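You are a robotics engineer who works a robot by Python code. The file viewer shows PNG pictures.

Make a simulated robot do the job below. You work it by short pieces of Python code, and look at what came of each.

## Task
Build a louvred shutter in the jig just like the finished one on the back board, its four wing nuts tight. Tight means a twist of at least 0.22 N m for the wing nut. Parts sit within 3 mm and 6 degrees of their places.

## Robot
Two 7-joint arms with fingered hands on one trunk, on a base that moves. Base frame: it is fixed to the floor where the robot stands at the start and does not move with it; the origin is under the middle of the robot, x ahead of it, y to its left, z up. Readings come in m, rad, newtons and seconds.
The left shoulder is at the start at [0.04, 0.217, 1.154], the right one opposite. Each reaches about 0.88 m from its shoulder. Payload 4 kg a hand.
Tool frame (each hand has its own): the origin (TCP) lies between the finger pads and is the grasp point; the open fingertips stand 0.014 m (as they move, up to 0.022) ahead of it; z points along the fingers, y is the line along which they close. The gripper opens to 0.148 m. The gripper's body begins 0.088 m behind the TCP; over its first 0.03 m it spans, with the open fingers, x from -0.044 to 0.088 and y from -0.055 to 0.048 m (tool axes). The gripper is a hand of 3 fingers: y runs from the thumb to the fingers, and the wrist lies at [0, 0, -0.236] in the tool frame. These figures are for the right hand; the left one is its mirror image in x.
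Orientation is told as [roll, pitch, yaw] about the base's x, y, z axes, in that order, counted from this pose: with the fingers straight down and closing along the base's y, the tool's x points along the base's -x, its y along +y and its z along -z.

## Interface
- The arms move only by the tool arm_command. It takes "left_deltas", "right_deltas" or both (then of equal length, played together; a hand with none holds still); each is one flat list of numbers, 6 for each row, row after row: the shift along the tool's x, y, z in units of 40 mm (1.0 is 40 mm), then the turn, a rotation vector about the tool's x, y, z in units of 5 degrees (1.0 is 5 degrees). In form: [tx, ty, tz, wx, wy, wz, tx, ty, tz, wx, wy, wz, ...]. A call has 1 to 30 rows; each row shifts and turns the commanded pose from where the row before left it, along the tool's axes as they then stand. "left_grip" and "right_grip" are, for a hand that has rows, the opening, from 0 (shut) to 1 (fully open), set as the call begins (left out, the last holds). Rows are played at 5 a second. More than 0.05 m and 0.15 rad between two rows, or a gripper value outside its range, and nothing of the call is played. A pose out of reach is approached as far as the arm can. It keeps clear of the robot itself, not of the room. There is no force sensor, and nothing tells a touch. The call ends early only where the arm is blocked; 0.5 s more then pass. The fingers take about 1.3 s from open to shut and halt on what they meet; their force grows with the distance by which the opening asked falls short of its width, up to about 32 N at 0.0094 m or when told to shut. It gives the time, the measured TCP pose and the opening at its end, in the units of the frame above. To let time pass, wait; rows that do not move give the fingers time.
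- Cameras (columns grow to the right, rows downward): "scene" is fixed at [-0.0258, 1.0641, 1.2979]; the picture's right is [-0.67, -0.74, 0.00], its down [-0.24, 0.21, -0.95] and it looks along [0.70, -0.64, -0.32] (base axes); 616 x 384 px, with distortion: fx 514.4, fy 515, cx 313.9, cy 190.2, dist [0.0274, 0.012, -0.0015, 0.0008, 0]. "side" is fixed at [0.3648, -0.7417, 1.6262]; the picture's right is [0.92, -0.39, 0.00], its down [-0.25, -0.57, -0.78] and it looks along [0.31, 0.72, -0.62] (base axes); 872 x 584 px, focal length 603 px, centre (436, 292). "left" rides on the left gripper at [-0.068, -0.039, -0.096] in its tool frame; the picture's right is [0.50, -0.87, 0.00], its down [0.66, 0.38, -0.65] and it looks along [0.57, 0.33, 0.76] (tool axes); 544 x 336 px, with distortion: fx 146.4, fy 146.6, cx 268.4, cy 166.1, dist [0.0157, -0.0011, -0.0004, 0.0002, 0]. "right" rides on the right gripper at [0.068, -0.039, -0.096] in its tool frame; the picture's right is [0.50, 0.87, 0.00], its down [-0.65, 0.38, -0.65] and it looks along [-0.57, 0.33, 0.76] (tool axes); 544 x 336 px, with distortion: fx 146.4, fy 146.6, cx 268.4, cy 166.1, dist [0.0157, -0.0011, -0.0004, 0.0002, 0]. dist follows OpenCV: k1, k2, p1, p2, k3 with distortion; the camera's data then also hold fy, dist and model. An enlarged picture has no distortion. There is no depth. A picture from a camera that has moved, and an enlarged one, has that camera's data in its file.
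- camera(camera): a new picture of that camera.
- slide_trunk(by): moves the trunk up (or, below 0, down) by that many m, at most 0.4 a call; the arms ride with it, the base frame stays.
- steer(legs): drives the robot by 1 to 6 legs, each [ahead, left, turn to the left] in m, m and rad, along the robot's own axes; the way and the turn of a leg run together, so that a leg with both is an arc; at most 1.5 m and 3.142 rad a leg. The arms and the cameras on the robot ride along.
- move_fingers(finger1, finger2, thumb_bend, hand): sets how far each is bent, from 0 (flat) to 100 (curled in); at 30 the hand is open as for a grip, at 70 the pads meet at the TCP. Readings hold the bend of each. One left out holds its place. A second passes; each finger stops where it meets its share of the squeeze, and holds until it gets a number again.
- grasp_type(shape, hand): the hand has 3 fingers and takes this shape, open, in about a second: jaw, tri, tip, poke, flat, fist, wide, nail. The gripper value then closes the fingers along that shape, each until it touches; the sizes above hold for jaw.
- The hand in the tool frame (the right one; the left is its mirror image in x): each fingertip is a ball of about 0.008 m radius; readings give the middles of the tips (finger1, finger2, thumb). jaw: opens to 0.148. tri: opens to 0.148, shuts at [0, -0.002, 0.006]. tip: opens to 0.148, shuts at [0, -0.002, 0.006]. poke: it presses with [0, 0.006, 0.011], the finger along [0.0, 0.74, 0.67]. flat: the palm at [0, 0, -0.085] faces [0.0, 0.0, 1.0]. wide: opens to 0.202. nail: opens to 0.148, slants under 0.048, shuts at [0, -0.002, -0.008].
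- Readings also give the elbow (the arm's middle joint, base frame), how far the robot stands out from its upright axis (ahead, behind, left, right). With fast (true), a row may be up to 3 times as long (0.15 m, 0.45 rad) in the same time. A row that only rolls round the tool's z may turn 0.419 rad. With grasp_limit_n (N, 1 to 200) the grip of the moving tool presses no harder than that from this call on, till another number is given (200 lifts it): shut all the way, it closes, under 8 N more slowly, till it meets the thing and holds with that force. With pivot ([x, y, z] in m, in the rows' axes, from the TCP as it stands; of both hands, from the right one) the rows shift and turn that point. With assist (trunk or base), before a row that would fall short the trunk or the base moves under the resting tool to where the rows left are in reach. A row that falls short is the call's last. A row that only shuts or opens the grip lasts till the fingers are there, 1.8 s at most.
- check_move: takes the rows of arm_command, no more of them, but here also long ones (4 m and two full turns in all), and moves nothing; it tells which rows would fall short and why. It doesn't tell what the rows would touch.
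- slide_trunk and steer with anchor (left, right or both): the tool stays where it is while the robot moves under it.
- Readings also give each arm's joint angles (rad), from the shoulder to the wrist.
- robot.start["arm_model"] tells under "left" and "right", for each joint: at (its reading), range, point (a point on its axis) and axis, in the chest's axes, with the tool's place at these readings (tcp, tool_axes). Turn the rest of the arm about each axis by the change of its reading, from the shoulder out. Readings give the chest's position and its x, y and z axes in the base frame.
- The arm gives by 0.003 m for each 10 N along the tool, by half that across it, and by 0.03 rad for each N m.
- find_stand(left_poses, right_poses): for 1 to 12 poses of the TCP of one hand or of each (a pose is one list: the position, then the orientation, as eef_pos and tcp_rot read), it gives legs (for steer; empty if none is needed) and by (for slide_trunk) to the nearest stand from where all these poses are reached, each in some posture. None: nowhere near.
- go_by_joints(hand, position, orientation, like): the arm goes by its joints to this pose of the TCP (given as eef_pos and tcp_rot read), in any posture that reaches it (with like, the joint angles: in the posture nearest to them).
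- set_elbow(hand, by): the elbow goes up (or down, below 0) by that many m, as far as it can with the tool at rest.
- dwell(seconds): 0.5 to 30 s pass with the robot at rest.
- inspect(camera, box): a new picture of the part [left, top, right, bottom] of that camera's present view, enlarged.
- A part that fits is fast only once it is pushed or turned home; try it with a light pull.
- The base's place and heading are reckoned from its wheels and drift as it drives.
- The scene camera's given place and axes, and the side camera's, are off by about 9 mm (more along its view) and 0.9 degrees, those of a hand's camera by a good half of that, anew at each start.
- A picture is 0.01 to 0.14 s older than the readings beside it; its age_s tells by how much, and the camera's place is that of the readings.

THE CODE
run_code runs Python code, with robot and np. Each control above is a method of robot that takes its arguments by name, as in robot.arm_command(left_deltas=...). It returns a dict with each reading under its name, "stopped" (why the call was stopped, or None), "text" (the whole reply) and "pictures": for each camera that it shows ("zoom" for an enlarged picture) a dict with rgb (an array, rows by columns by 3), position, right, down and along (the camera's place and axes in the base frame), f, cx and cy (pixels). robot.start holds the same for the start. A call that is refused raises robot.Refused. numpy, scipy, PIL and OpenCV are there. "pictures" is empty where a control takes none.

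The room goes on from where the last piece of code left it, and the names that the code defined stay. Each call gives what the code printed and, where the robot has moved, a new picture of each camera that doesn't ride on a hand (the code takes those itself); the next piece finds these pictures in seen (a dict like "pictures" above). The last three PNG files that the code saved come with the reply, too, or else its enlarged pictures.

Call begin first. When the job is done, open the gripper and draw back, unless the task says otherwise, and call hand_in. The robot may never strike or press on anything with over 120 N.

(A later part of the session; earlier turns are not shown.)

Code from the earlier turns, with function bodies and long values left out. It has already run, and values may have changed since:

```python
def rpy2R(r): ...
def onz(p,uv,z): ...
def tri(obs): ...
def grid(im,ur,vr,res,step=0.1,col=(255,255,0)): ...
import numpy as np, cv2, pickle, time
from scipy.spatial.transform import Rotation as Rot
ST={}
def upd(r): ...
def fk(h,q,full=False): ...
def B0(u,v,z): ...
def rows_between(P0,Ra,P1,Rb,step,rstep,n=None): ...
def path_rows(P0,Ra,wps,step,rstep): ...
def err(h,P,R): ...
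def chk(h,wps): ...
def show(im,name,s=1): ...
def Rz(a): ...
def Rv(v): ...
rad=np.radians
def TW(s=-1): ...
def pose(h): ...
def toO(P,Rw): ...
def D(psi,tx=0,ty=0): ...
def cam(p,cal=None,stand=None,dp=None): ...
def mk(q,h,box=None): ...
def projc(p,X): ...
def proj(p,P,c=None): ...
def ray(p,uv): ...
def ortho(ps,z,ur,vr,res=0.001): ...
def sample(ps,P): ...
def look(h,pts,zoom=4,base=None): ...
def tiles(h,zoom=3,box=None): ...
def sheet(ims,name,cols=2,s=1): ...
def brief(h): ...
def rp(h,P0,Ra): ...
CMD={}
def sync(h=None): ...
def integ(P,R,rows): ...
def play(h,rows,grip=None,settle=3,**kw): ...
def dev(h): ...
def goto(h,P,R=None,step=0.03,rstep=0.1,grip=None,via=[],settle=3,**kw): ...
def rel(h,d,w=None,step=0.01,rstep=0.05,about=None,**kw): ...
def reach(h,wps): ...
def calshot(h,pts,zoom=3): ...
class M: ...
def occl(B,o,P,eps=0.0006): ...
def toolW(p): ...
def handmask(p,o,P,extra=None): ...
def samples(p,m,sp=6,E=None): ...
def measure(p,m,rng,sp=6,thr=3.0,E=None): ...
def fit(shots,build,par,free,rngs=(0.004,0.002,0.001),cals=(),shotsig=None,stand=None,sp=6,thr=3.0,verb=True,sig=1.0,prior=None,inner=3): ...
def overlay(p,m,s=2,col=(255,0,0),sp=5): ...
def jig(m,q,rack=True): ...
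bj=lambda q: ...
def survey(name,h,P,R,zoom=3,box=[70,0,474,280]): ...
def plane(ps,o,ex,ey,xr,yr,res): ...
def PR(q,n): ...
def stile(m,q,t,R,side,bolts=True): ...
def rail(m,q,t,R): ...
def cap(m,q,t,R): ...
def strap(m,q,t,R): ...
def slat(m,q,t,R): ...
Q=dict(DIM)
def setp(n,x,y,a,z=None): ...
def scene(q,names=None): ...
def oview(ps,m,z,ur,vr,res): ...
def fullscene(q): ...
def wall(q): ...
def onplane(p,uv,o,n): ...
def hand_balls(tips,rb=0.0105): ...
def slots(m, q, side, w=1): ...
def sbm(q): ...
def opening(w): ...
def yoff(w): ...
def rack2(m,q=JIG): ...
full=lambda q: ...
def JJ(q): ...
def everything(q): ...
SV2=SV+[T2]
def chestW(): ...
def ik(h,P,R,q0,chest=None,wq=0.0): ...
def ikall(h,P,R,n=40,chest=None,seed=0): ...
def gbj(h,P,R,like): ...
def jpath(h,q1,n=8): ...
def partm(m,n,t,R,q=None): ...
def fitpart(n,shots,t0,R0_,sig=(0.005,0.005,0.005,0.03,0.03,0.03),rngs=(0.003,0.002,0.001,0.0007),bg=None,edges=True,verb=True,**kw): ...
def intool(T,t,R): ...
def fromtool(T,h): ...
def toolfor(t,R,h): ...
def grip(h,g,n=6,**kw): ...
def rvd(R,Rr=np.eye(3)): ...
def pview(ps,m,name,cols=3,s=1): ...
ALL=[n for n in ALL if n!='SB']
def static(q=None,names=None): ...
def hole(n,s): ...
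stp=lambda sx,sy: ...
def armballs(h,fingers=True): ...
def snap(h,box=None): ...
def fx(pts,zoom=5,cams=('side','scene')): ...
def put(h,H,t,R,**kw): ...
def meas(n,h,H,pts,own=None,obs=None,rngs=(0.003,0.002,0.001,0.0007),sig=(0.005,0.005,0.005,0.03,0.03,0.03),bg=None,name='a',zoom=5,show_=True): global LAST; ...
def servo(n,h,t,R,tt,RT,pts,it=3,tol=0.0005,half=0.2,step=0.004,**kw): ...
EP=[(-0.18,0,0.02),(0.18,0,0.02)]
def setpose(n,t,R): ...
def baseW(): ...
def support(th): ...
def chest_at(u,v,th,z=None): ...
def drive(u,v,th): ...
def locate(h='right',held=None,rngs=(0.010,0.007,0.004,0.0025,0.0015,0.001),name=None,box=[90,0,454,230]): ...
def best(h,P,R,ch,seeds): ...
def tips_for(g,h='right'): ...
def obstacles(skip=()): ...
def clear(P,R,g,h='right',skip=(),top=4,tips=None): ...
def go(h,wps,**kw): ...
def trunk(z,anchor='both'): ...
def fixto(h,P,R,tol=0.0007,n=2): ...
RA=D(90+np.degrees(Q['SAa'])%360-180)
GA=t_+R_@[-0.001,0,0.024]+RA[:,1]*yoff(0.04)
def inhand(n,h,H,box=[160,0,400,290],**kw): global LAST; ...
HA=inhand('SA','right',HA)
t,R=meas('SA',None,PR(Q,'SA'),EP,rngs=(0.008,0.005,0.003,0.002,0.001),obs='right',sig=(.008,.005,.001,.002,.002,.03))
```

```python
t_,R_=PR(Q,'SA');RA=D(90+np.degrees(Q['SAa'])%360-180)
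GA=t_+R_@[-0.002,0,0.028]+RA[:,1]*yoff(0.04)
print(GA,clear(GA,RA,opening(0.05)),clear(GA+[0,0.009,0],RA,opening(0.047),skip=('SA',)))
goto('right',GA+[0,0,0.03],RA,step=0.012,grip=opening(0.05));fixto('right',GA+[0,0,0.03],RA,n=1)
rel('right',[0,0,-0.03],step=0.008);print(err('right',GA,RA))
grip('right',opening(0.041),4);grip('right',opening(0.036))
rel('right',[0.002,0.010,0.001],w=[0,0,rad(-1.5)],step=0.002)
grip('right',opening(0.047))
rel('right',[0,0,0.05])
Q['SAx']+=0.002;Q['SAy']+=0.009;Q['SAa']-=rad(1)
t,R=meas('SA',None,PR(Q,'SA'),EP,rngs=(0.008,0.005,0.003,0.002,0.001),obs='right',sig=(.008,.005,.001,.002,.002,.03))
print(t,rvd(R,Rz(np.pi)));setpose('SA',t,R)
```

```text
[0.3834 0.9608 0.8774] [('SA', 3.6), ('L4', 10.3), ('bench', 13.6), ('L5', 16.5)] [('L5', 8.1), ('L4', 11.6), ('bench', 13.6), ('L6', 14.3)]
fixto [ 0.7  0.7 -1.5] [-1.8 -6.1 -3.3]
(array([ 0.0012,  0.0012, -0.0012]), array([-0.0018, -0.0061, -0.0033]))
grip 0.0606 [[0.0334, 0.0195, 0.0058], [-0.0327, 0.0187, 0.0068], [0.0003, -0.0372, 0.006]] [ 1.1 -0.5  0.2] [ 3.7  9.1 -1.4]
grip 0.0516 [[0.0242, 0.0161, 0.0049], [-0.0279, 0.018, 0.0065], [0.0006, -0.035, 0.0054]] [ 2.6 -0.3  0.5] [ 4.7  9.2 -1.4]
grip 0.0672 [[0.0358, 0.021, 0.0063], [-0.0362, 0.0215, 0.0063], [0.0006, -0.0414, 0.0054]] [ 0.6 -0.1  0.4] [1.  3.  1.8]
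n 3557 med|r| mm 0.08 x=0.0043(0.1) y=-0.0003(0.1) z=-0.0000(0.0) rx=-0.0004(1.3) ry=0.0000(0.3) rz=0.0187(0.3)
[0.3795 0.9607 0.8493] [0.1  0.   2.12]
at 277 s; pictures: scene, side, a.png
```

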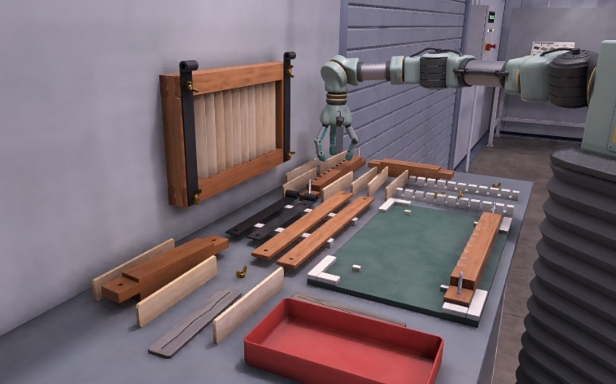

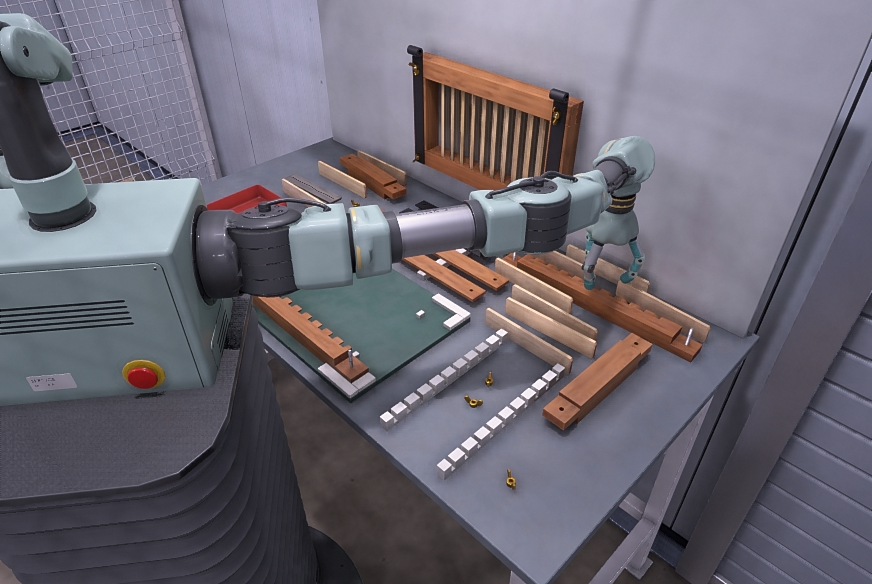

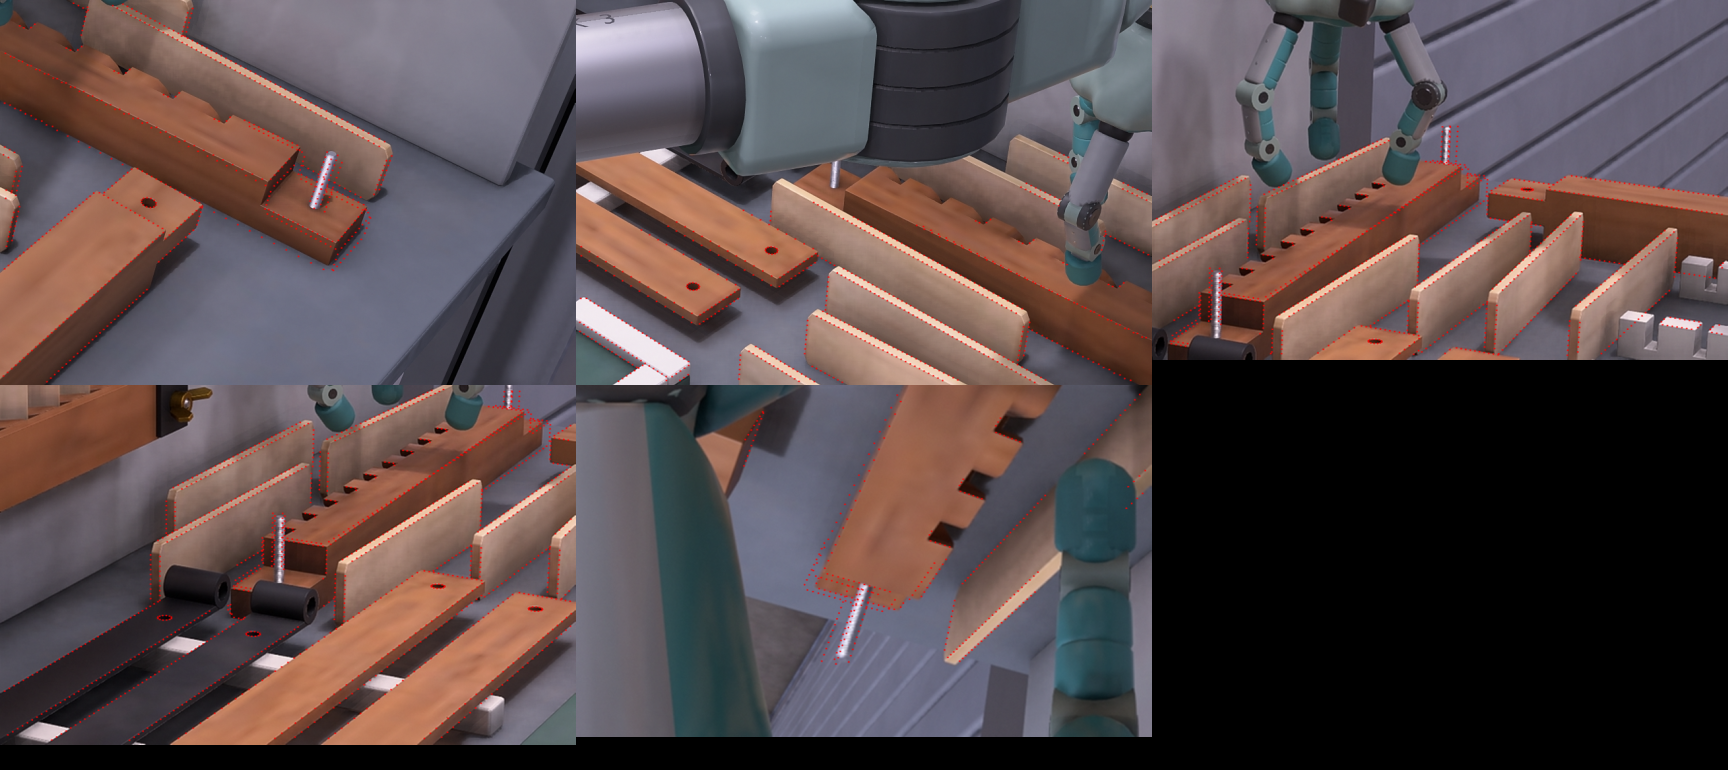

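```python
import inspect as _i
lib12=r'''
def others(n): return static(names=[a for a in ALL if a!=n])
def meas(n,h,H,pts,own=None,obs=None,rngs=(0.003,0.002,0.001,0.0007),sig=(0.005,0.005,0.005,0.03,0.03,0.03),bg=None,name='a',zoom=5,show_=True,cams=('side','scene'),oz=4):
    t0,R0_=fromtool(pose(h),H) if h else H
    P=np.array(pts)@R0_.T+t0
    shots=[s for s in fx(P,zoom,cams) if s]
    if own: shots.append(tiles(own[0],3,own[1]))
    for o in ([obs] if isinstance(obs,str) else obs or []): shots.append(look(o,P,oz))
    shots=[s for s in shots if s]
    bg=others(n) if bg is None else bg
    t,R=fitpart(n,shots,t0,R0_,sig=sig,rngs=rngs,bg=bg,shotsig=(0.0006,0.001))
    m=M();m.B=list(bg.B);m.E=list(bg.E);partm(m,n,t,R)
    if show_:
        ims=[cv2.resize(overlay(p,m,872/p['rgb'].shape[1]),None,fx=.62,fy=.62,interpolation=cv2.INTER_AREA) for s in shots for p in s]
        sheet(ims[:6] if len(ims)<=6 else ims[:4]+ims[-2:],name,3)
    global LAST;LAST=shots
    return t,R
def servo(n,h,t,R,tt,RT,pts,it=3,tol=0.0005,half=0.2,step=0.004,**kw):
    for i in range(it):
        Hc=intool(CMD[h],t,R);put(h,Hc,tt,RT,step=step,rstep=0.02,settle=4)
        t,R=meas(n,None,fromtool(CMD[h],Hc),pts,**kw)
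        e=[t+R@[s*half,0,0]-(np.array(tt)+RT@[s*half,0,0]) for s in(-1,1)]
        print('  err ends mm',np.round(e[0]*1000,1),np.round(e[1]*1000,1),'rot',rvd(R,RT),*dev(h))
        if max(np.abs(e[0][:2]).max(),np.abs(e[1][:2]).max())<tol and max(abs(e[0][2]),abs(e[1][2]))<3*tol: break
    return t,R
'''
exec(lib12)
t_,R_=PR(Q,'SA');RA=D(270+np.degrees(Q['SAa'])%360-180)
GA=t_+R_@[0.002,0,0.027]+RA[:,1]*yoff(0.04)
print(GA,clear(GA,RA,opening(0.05)))
go('right',[([0.38,0.92,0.97],D(92)),([0.38,0.92,0.97],D(180)),([0.38,0.92,0.97],RA),(GA+[0,0,0.035],RA)],grip=opening(0.05),settle=4)
fixto('right',GA+[0,0,0.035],RA,n=1);brief('right')
T=locate(rngs=(0.003,0.002,0.001),name='a')
```

```text
[0.3779 0.9513 0.8763] [('L4', 3.5), ('SA', 3.6), ('bench', 12.5), ('L6', 17.0)]
fixto [-0.3 -0.8 -0.2] [-1.9 -2.1 -1.5]
right [0.3781 0.9521 0.9115] y [ 0.0384 -0.9993 -0.002 ] z [-0.0021  0.0019 -1.    ] open 0.0712 q [1.007, 1.564, -1.169, 0.948, -2.002, 1.717, -0.278]
locate n 1185 med 0.13 shift [-3.4   0.4  -0.13] base [ 0.1274  0.1711 52.0829]
at 287 s; pictures: scene, side, a.png
```

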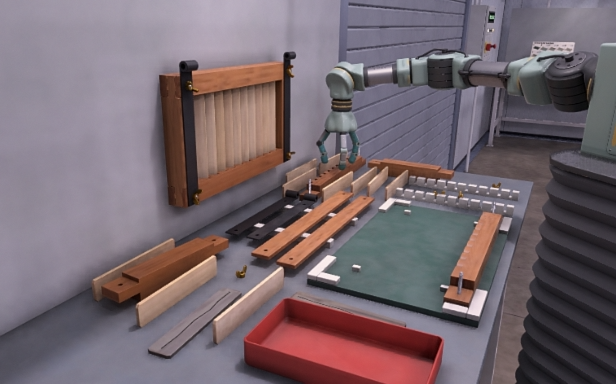

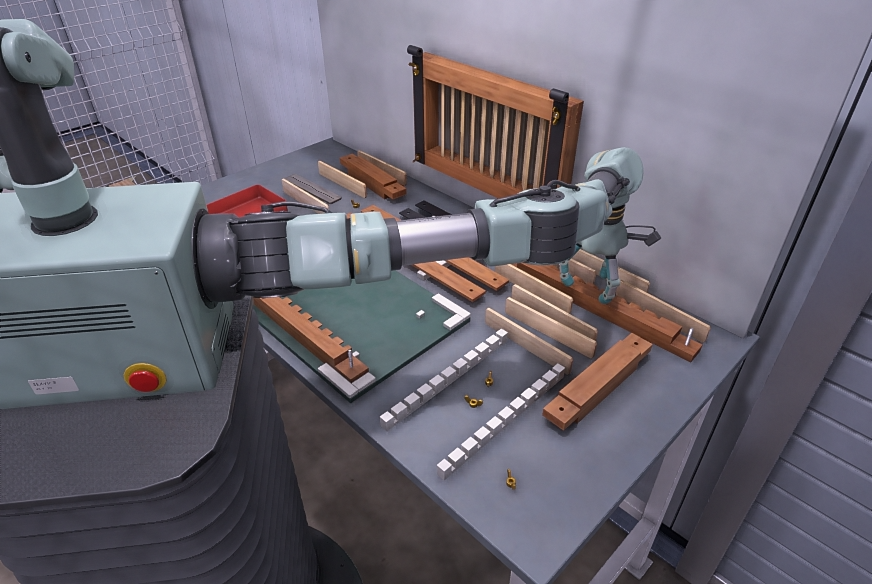

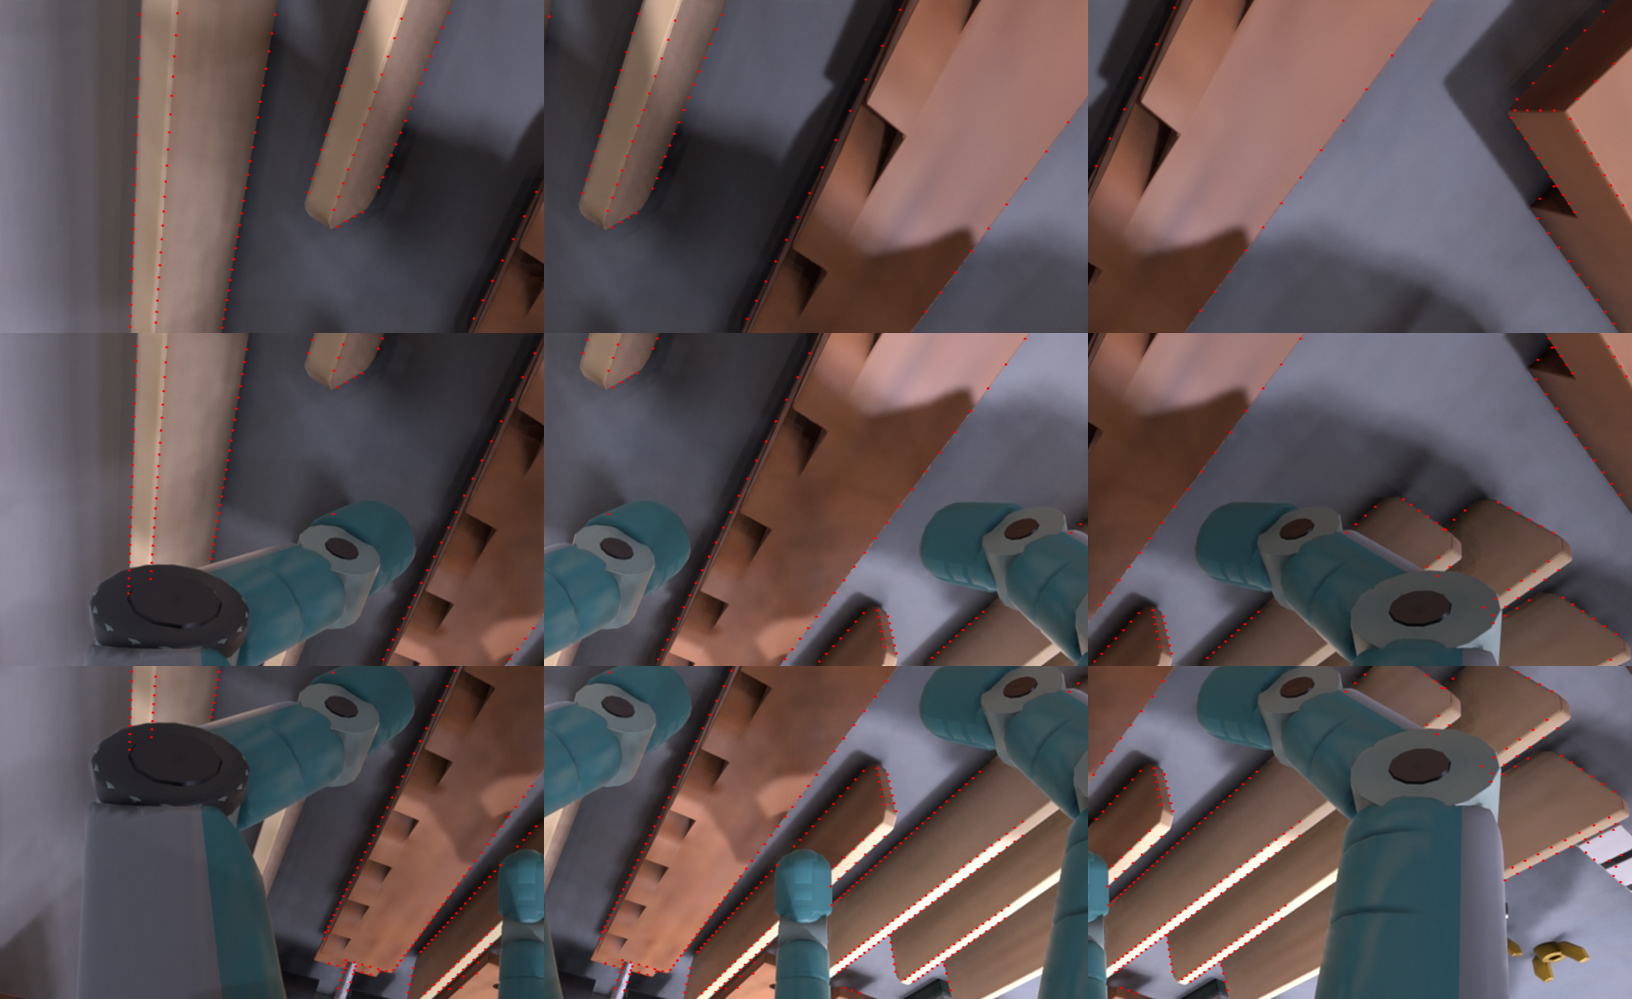

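```python
fixto('right',GA+[0,0,0.035],RA,n=1)
rel('right',[0,0,-0.035],step=0.007);print(err('right',GA,RA))
grip('right',opening(0.041),4);grip('right',opening(0.036),4);grip('right',opening(0.032))
HA=intool(pose('right'),*PR(Q,'SA'))
ALL.remove('SA')
rel('right',[0,0,0.007],step=0.002);HA=inhand('SA','right',HA,rngs=(0.005,0.003,0.002,0.001))
upd(robot.dwell(seconds=3));HA=inhand('SA','right',HA)
rel('right',[0,0,0.007],step=0.002);HA=inhand('SA','right',HA,rngs=(0.005,0.003,0.002,0.001))
upd(robot.dwell(seconds=3));HA=inhand('SA','right',HA)
pview(LAST[0],partm(M(),'SA',*fromtool(toolW(LAST[0][0]),HA)),'a',3)
```

```text
fixto [ 1.  -0.3  0.1] [ 5.9  2.2 -3.2]
(array([ 0.0003, -0.0001, -0.0006]), array([ 0.0059,  0.0022, -0.0002]))
grip 0.0604 [[0.0338, 0.0184, 0.0065], [-0.0344, 0.0184, 0.0062], [-0.0003, -0.038, 0.0049]] [0.5 0.8 0.8] [-2.1  1.9  3.2]
grip 0.0545 [[0.0292, 0.0184, 0.0051], [-0.027, 0.0171, 0.0065], [-0.0002, -0.0357, 0.0062]] [0.3 1.  0.9] [-2.1  1.9  3.2]
grip 0.0514 [[0.0245, 0.0151, 0.0053], [-0.024, 0.0151, 0.0037], [-0.0002, -0.0357, 0.0062]] [0.4 0.6 0.9] [-2.1  1.9  3.2]
in hand [  1.5 -10.8  27.3] change [-1.7 -1.3 -1.3] [-0.74 -0.17  0.37] z 0.8555 [[0.0245, 0.0151, 0.0053], [-0.023, 0.015, 0.0056], [-0.0002, -0.0357, 0.0062]]
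in hand [  1.7 -11.   27.2] change [ 0.2 -0.2 -0. ] [ 0.4   0.38 -0.15] z 0.8553 [[0.0245, 0.0151, 0.0053], [-0.0242, 0.0137, 0.0052], [-0.0002, -0.0357, 0.0062]]
in hand [  1.8 -10.8  28. ] change [0.1 0.2 0.8] [-0.35 -0.03 -0.03] z 0.8628 [[0.0245, 0.0151, 0.0053], [-0.0242, 0.0151, 0.0044], [-0.0002, -0.0357, 0.0062]]
in hand [  1.8 -10.9  28. ] change [ 0.  -0.2  0. ] [ 0.37  0.01 -0.02] z 0.8627 [[0.0245, 0.0151, 0.0053], [-0.0242, 0.0151, 0.0044], [-0.0002, -0.0357, 0.0062]]
at 304 s; pictures: scene, side, a.png
```

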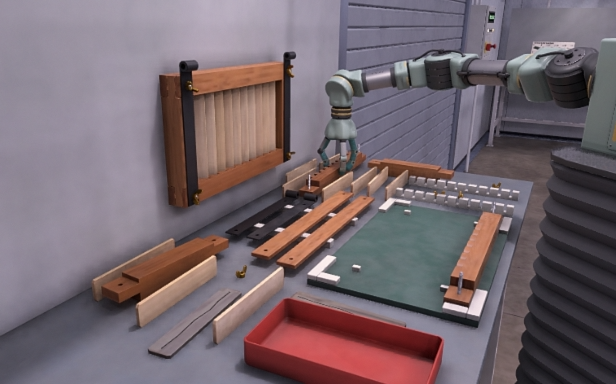

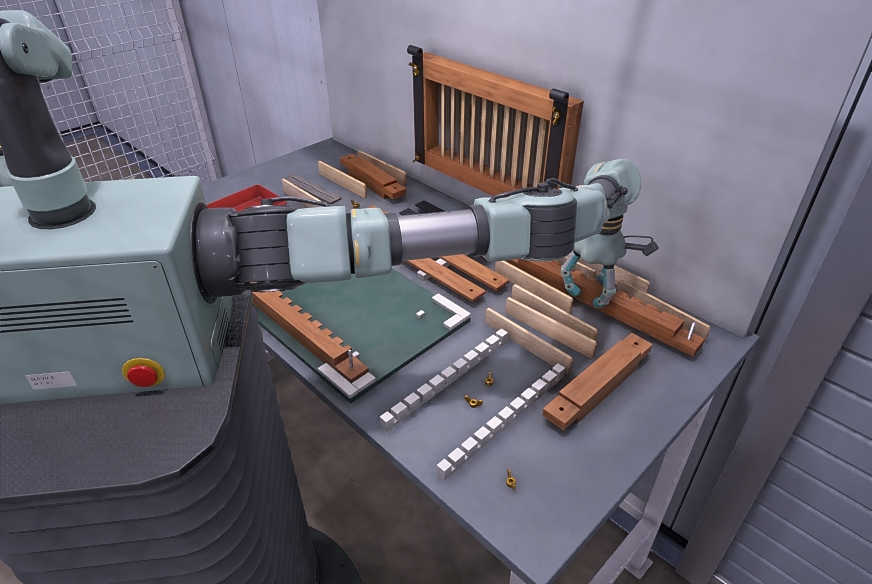

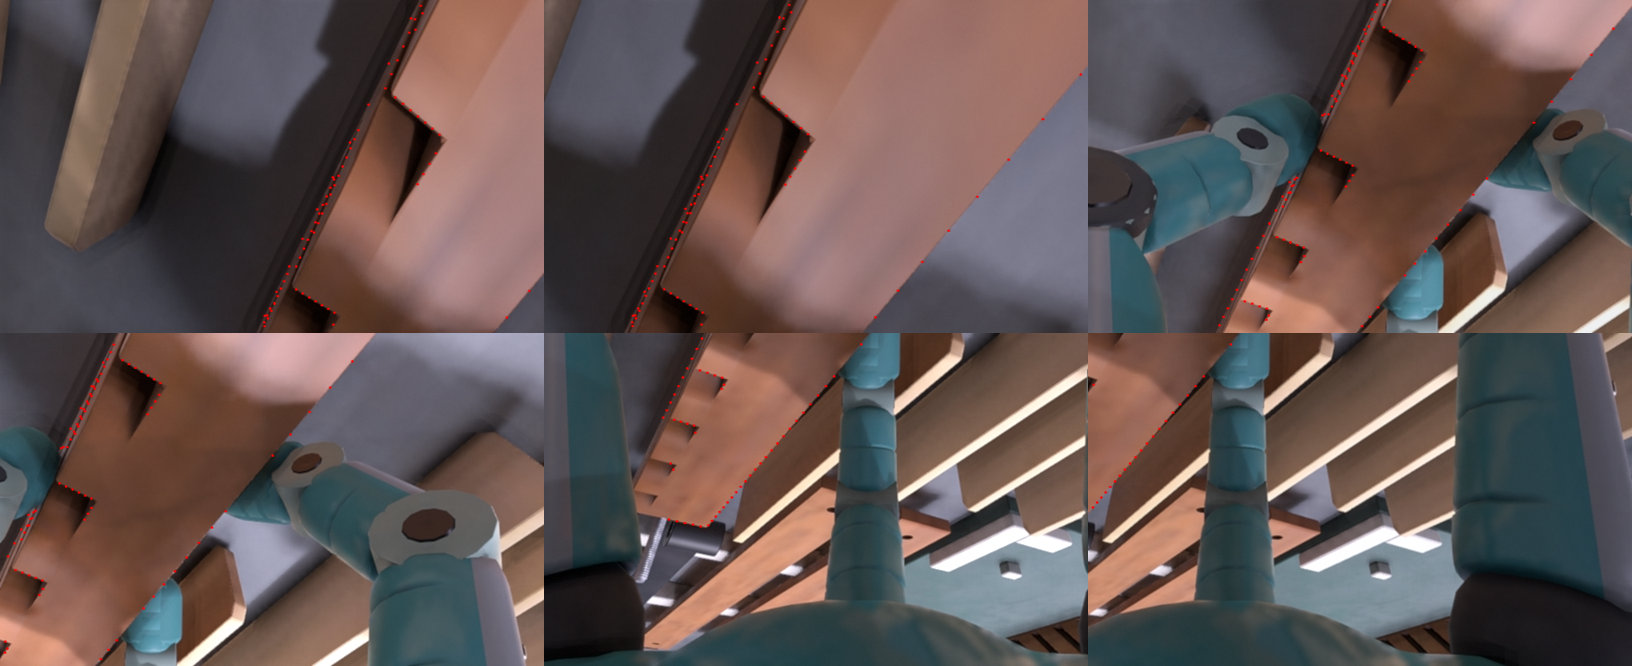

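```python
TP=lambda H,t,a:toolfor(np.array(t,float),Rz(rad(a)),H)
wps=[TP(HA,[0.38,0.958,0.93],182),TP(HA,[0.2,0.84,0.93],190),TP(HA,[0.02,0.72,0.925],215)]
wps2=[TP(HA,[0.02,0.71,0.925],290),TP(HA,[0.0,0.71,0.925],360),TP(HA,[0.0,0.71,0.89],360)]
print(chk('right',wps+wps2))
go('right',wps[:1],step=0.007);HA=inhand('SA','right',HA)
go('right',wps[1:],step=0.012,rstep=0.05);HA=inhand('SA','right',HA);brief('right')
print(chk('right',wps2))
```

```text
every row is in reach
right fingertips at the last pose, as now bent (base frame): [[0.666, 0.297, 0.912], [0.684, 0.252, 0.912], [0.628, 0.256, 0.911]]
in hand [  0.8 -13.   29.8] change [-1.  -2.1  1.7] [-0.22 -0.05 -0.03] z 0.9298 [[0.0245, 0.0151, 0.0053], [-0.0242, 0.0151, 0.0044], [-0.0002, -0.0357, 0.0062]]
in hand [  4.2 -11.3  28.1] change [ 3.4  1.7 -1.6] [ 0.   -0.24 -0.  ] z 0.9249 [[0.0245, 0.0151, 0.0053], [-0.0248, 0.0144, 0.0057], [-0.0002, -0.0357, 0.0062]]
right [0.0246 0.7105 0.9529] y [ 0.5714 -0.8207 -0.003 ] z [-0.0001  0.0036 -1.    ] open 0.0508 q [1.155, 1.175, -1.084, 2.044, -2.412, 2.143, 0.382]
every row is in reach
right fingertips at the last pose, as now bent (base frame): [[0.665, 0.294, 0.914], [0.682, 0.25, 0.914], [0.627, 0.253, 0.913]]
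at 316 s; pictures: scene, side, 639_zoom.png, 640_zoom.png, 641_zoom.png
```

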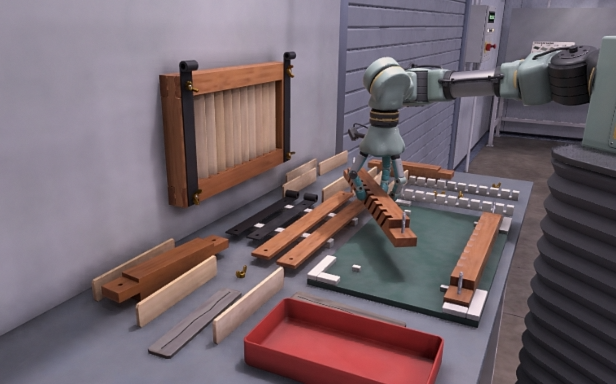

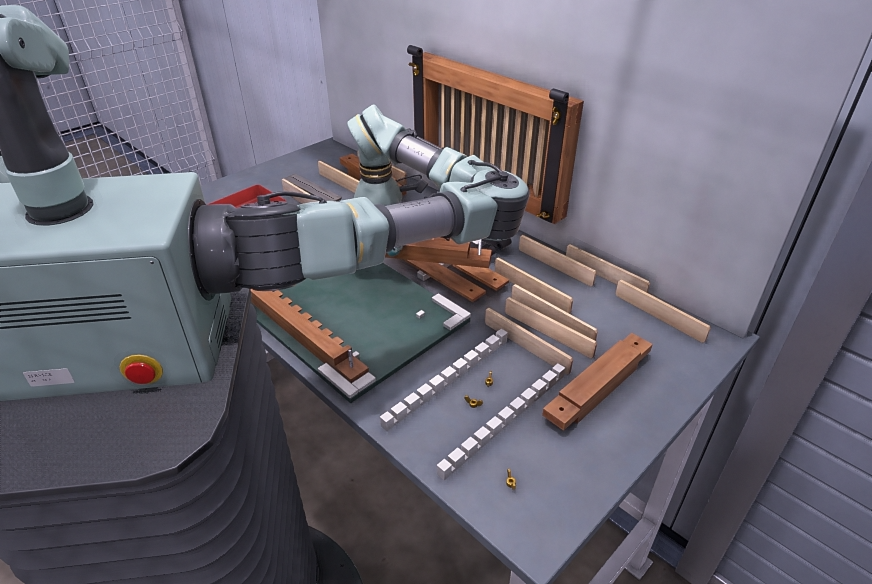

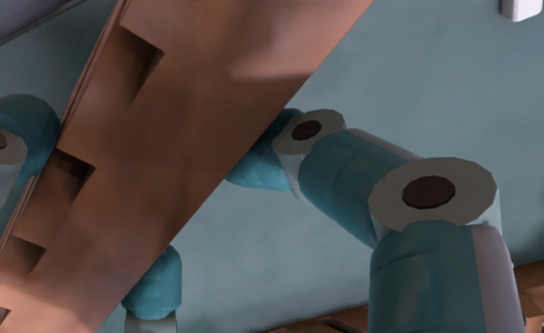

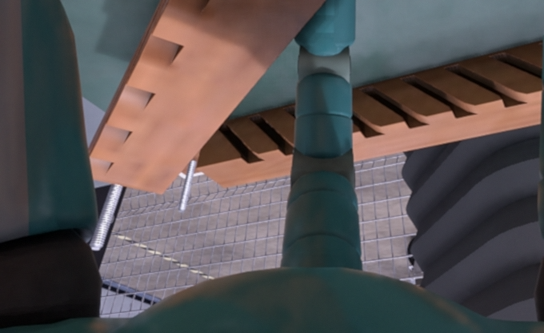

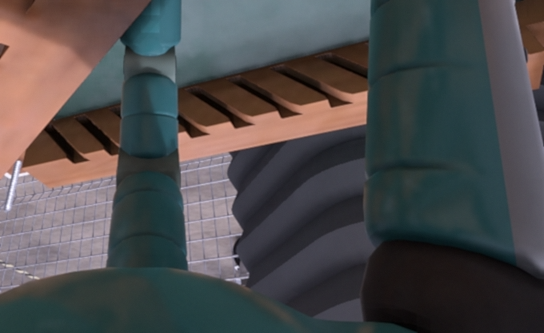

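```python
MOUNT={}
for h in('left','right'):
    ps=[s[0] for s in SV2 if s[0]['cam']==h]
    ts=np.array([rpy2R(p['rot']).T@(p['t0']-p['eef']) for p in ps]);Rs=Rot.from_matrix([rpy2R(p['rot']).T@p['R0'] for p in ps])
    MOUNT[h]=(np.median(ts,0),Rs.mean().as_matrix());print(h,MOUNT[h][0],ts.std(0),(Rs*Rs.mean().inv()).magnitude().max())
def toolW(p):
    t,R=cam(p,np.zeros(6));Rt=R@MOUNT[p['cam']][1].T;return t-Rt@MOUNT[p['cam']][0],Rt
print((toolW(LAST[0][0])[0]-pose('right')[0])*1000)
HA=inhand('SA','right',HA)
wps2=[TP(HA,[0.02,0.71,0.925],290),TP(HA,[0.0,0.71,0.925],360),TP(HA,[0.0,0.71,0.885],360)]
go('right',wps2,step=0.01,rstep=0.06,settle=5);brief('right')
t,R=meas('SA','right',HA,EP,own=('right',[160,0,400,290]),rngs=(0.004,0.003,0.002,0.001));print(t,rvd(R))
```

```text
left [-0.068  -0.0399 -0.0961] [0.0009 0.0009 0.0008] 0.0036115054563722326
right [ 0.0676 -0.0393 -0.0964] [0.0008 0.001  0.0011] 0.0037442183522595363
[1.6742 1.4114 0.5612]
in hand [  2.1 -11.2  28.7] change [-2.1  0.1  0.5] [0.15 0.13 0.03] z 0.9248 [[0.0245, 0.0151, 0.0053], [-0.0248, 0.0144, 0.0057], [-0.0002, -0.0357, 0.0062]]
right [0.0041 0.7213 0.9141] y [ 0.0002  1.     -0.001 ] z [-0.005 -0.001 -1.   ] open 0.0508 q [1.37, 1.143, -1.482, 1.948, -2.257, 1.822, -2.0]
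n 3832 med|r| mm 0.10 x=0.0008(0.1) y=-0.0011(0.0) z=-0.0005(0.0) rx=-0.0109(1.2) ry=-0.0009(0.3) rz=0.0003(0.2)
[0.0026 0.709  0.885 ] [-0.75  0.16 -0.17]
at 327 s; pictures: scene, side, a.png
```

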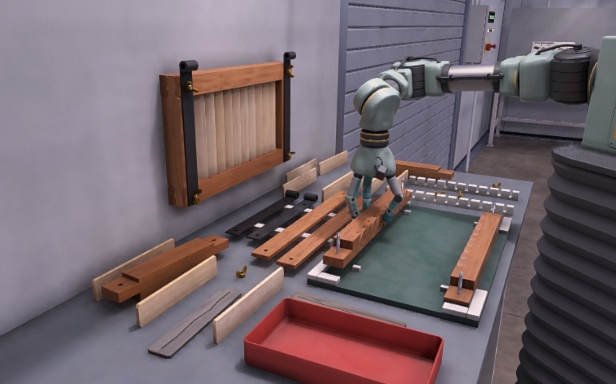

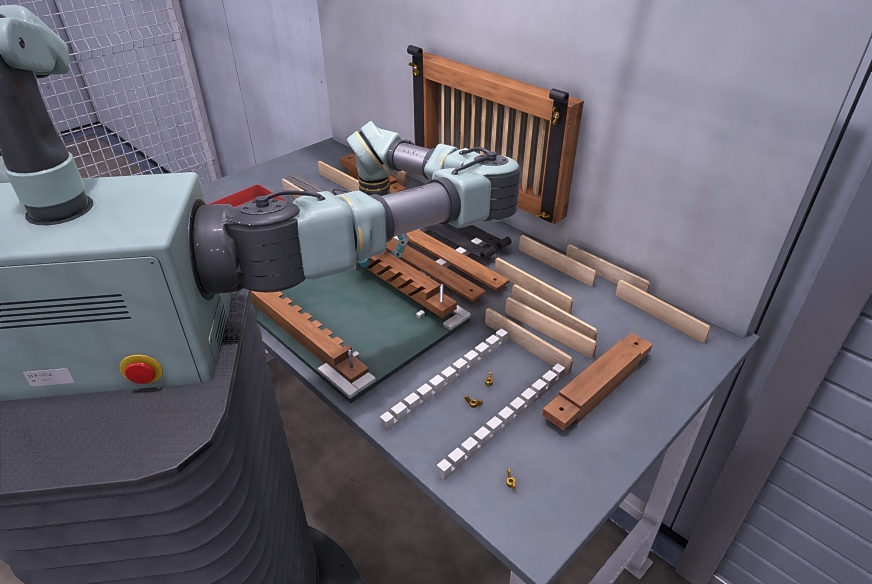

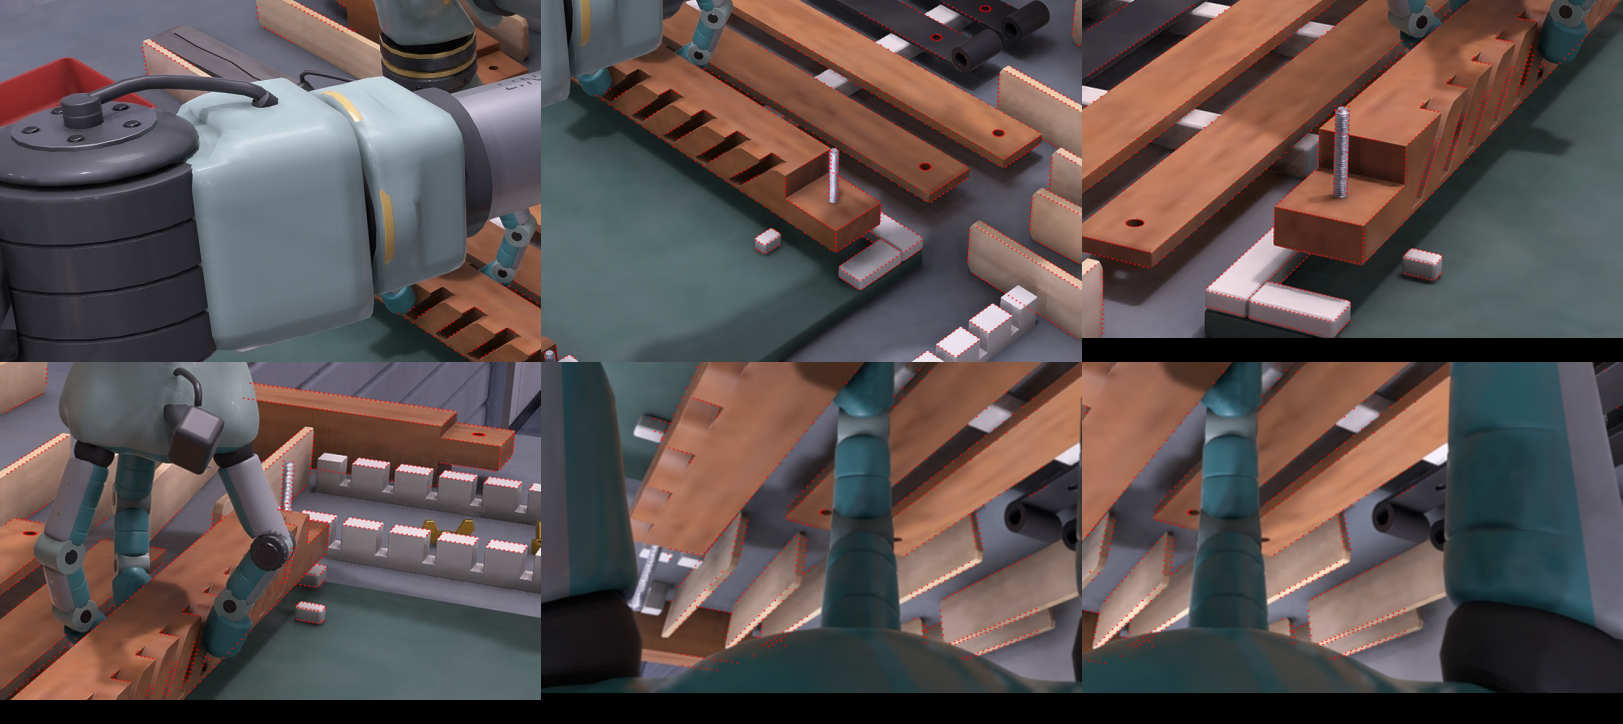

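```python
MOUNT['left']=(np.array([-0.0679,-0.0393,-0.0962]),MOUNT['left'][1]);MOUNT['right']=(np.array([0.0679,-0.0393,-0.0962]),MOUNT['right'][1])
t,R=servo('SA','right',t,R,[-0.0002,0.7102,0.874],np.eye(3),EP,it=4,tol=0.0004)
```

```text
n 2479 med|r| mm 0.08 x=-0.0003(0.1) y=0.0000(0.0) z=0.0003(0.0) rx=0.0061(1.7) ry=-0.0027(0.3) rz=0.0033(0.3)
  err ends mm [-0.3 -0.6 -0.3] [-0.3  0.7  0.8] rot [ 0.35 -0.15  0.19] [ 1.1 -0.3  0. ] [-1.1 -0.6  0.7]
n 2474 med|r| mm 0.08 x=0.0005(0.1) y=0.0007(0.0) z=-0.0002(0.0) rx=0.0058(1.7) ry=-0.0024(0.3) rz=0.0034(0.3)
  err ends mm [ 0.5 -0.  -0.7] [0.5 1.4 0.3] rot [ 0.33 -0.14  0.2 ] [ 1.2 -0.4 -0.7] [ 5.  -3.3  4. ]
n 2488 med|r| mm 0.08 x=0.0002(0.1) y=0.0005(0.0) z=0.0004(0.0) rx=-0.0060(1.7) ry=0.0008(0.3) rz=-0.0054(0.3)
  err ends mm [0.2 1.6 0.6] [ 0.2 -0.6  0.3] rot [-0.34  0.05 -0.31] [ 1.4  0.2 -0.4] [-2.2  2.2 -3.5]
n 2490 med|r| mm 0.08 x=-0.0005(0.1) y=-0.0004(0.0) z=-0.0002(0.0) rx=0.0013(1.7) ry=0.0037(0.3) rz=0.0035(0.3)
  err ends mm [-0.5 -1.1  0.6] [-0.5  0.3 -0.9] rot [0.08 0.21 0.2 ] [0.2 1.1 0.6] [1.7 4.1 0. ]
at 332 s; pictures: scene, side, a.png
```

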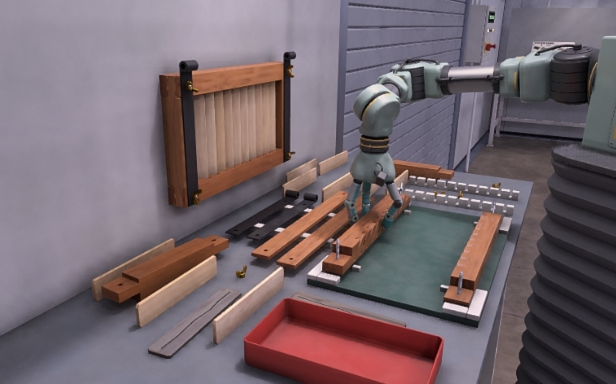

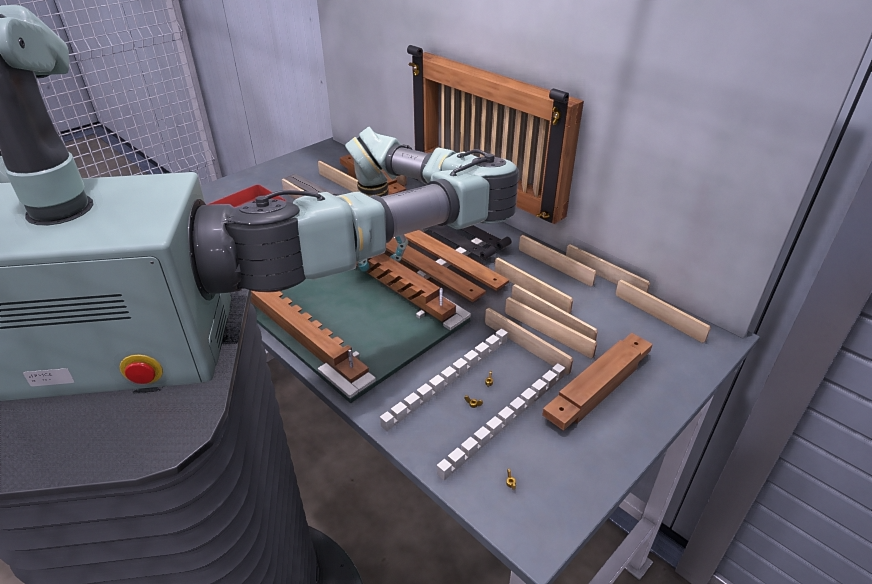

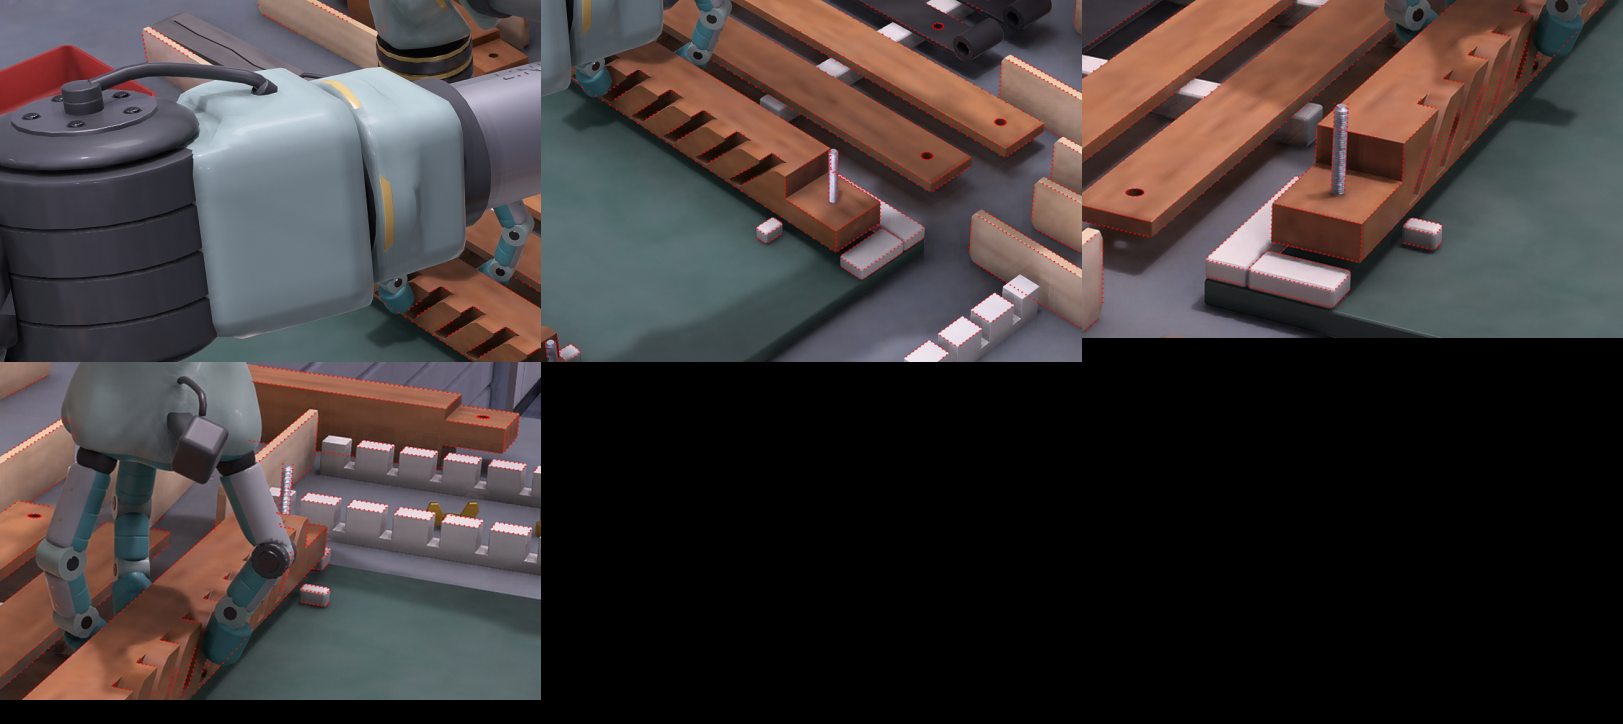

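```python
def nudge(h,t,R,tt,RT,gain=0.5,dz=None,gz=None,**kw):
    w=Rot.from_matrix(RT@R.T).as_rotvec()*gain;d=(np.array(tt)-t)*gain
    if dz is not None: d[2]=dz
    Hc=intool(CMD[h],t,R);rel(h,d,w=w,about=t,settle=4,**kw);return fromtool(CMD[h],Hc)
def rep(t,R,tt,RT,half=0.2,h='right'):
    e=[t+R@[s*half,0,0]-(np.array(tt)+RT@[s*half,0,0]) for s in(-1,1)]
    print('  err ends mm',np.round(e[0]*1000,1),np.round(e[1]*1000,1),'rot',rvd(R,RT),*dev(h));return np.array(e)
TT=[-0.0002,0.7102,0.8618]
t,R=meas('SA',None,nudge('right',t,R,TT,np.eye(3),0.6,dz=-0.003,step=0.002),EP);rep(t,R,TT,np.eye(3))
t,R=meas('SA',None,nudge('right',t,R,TT,np.eye(3),0.4,dz=-0.005,step=0.002),EP);rep(t,R,TT,np.eye(3))
```

```text
n 2478 med|r| mm 0.07 x=-0.0003(0.1) y=-0.0000(0.0) z=0.0007(0.0) rx=0.0009(1.7) ry=-0.0015(0.3) rz=0.0020(0.3)
  err ends mm [-0.5 -0.8  9.7] [-0.5  0.5  9.7] rot [ 0.08 -0.    0.19] [1.3 1.1 1.5] [1.5 4.2 3.1]
n 1994 med|r| mm 0.08 x=-0.0007(0.2) y=0.0008(0.1) z=0.0022(0.1) rx=0.0161(2.9) ry=0.0078(1.0) rz=0.0016(0.4)
  err ends mm [-1.  -0.1  8.5] [-1.   1.4  5.4] rot [0.97 0.45 0.21] [0.7 0.2 4.2] [ 2.1  6.2 -6.5]
at 334 s; pictures: scene, side, a.png
```

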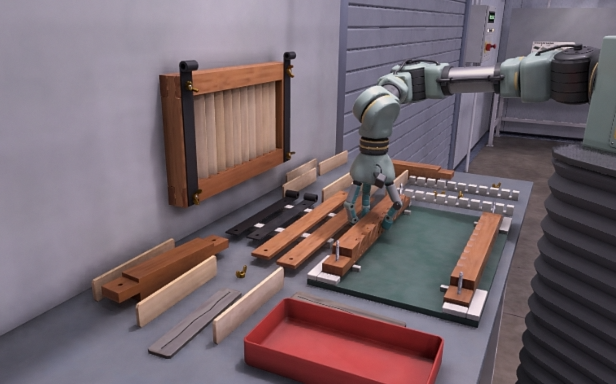

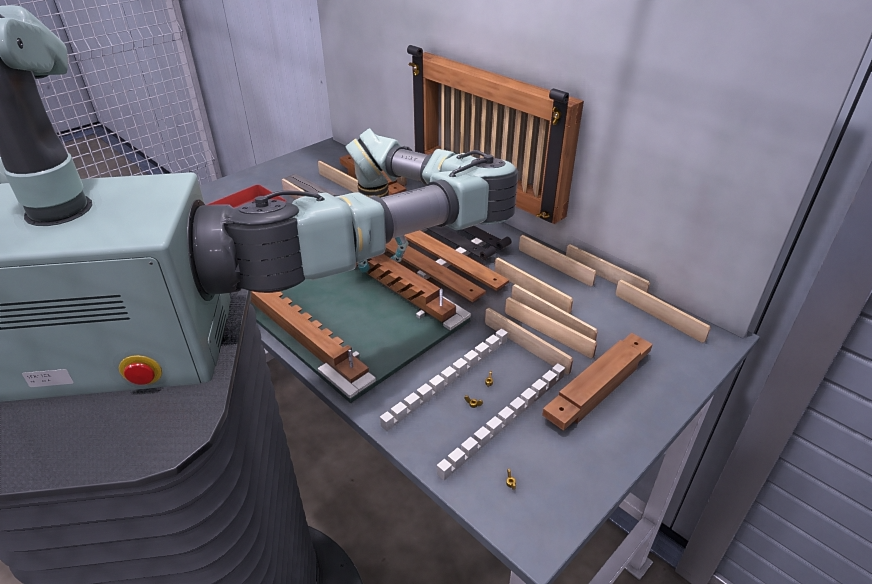

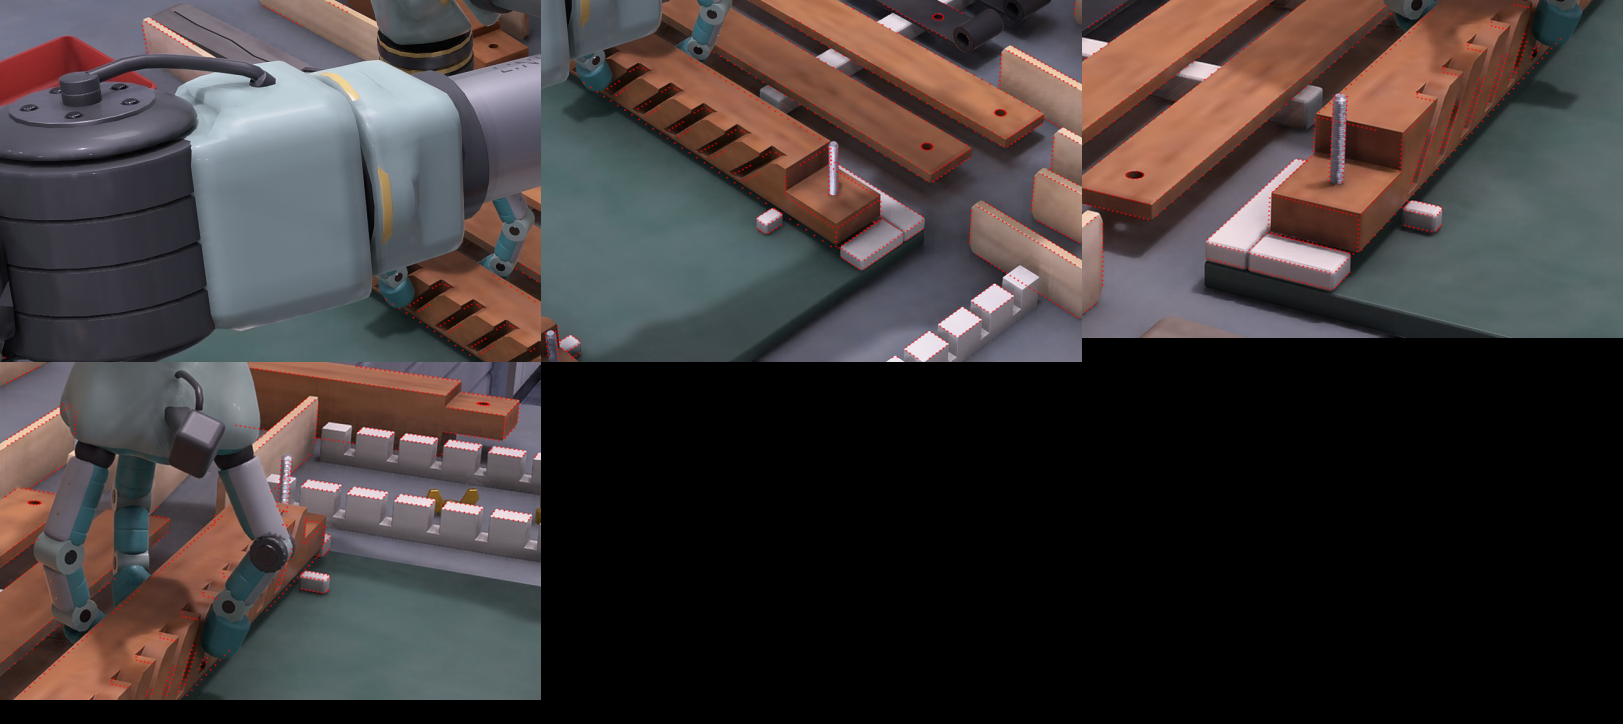

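```python
def dither(h,amp=1.0,lin=0.0015,rot=0.012,axes=None):
    P,R=CMD[h];wps=[]
    dl=np.array([1,0.8,0.5])*lin*amp;dw=np.array([0.5,0.3,1])*rot*amp
    rows=[];Pc,Rc=P,R
    for a in(1,-0.8,0.55,-0.35,0.2,0):
        Pn,Rn=P+dl*a,Rv(dw*a)@R;rows+=rows_between(Pc,Rc,Pn,Rn,1,1,1)+[[0]*6];Pc,Rc=Pn,Rn
    return play(h,rows,settle=2)
rel('right',[0,0,0.006],step=0.002)
t,R=meas('SA',None,(np.array([-0.0005,0.7102,0.873]),np.eye(3)),EP,rngs=(0.004,0.003,0.002,0.001));rep(t,R,TT,np.eye(3))
for i in range(3):
    tp=nudge('right',t,R,[-0.0002,0.7102,0.874],np.eye(3),1.0 if i==0 else 0.7);dither('right')
    t,R=meas('SA',None,tp,EP);e=rep(t,R,TT,np.eye(3))
    if np.abs(e[:,:2]).max()<0.0004: break
```

```text
n 2521 med|r| mm 0.07 x=-0.0001(0.1) y=-0.0001(0.0) z=-0.0015(0.0) rx=0.0011(1.6) ry=0.0077(0.3) rz=-0.0022(0.3)
  err ends mm [-0.4  0.3 11.3] [-0.4 -0.6  8.2] rot [ 0.06  0.44 -0.12] [ 0.   1.2 -0.7] [ 1.1  4.2 -5.5]
n 1958 med|r| mm 0.08 x=0.0012(0.2) y=0.0007(0.1) z=-0.0008(0.1) rx=0.0040(4.4) ry=-0.0017(0.8) rz=-0.0001(0.5)
  err ends mm [ 1.2  0.7 11.1] [ 1.2  0.7 11.8] rot [ 0.23 -0.1  -0.01] [0.9 0.9 1.5] [ 3.2  2.  -5.7]
n 1966 med|r| mm 0.09 x=0.0010(0.2) y=-0.0004(0.1) z=-0.0005(0.1) rx=-0.0172(4.3) ry=-0.0040(0.9) rz=0.0005(0.6)
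  err ends mm [ 1.3 -0.3 10.6] [ 1.3 -0.1 12.4] rot [-0.91 -0.26  0.02] [1.6 0.5 1. ] [-0.   3.8 -3.8]
n 2067 med|r| mm 0.09 x=0.0028(0.2) y=0.0006(0.1) z=-0.0009(0.1) rx=0.0100(3.5) ry=-0.0145(0.8) rz=-0.0060(0.6)
  err ends mm [3.3 1.7 8. ] [ 3.2 -0.7 14.3] rot [ 0.3  -0.91 -0.34] [ 1.6 -0.1  0.6] [-0.2  3.6  0.5]
at 350 s; pictures: scene, side, a.png
```

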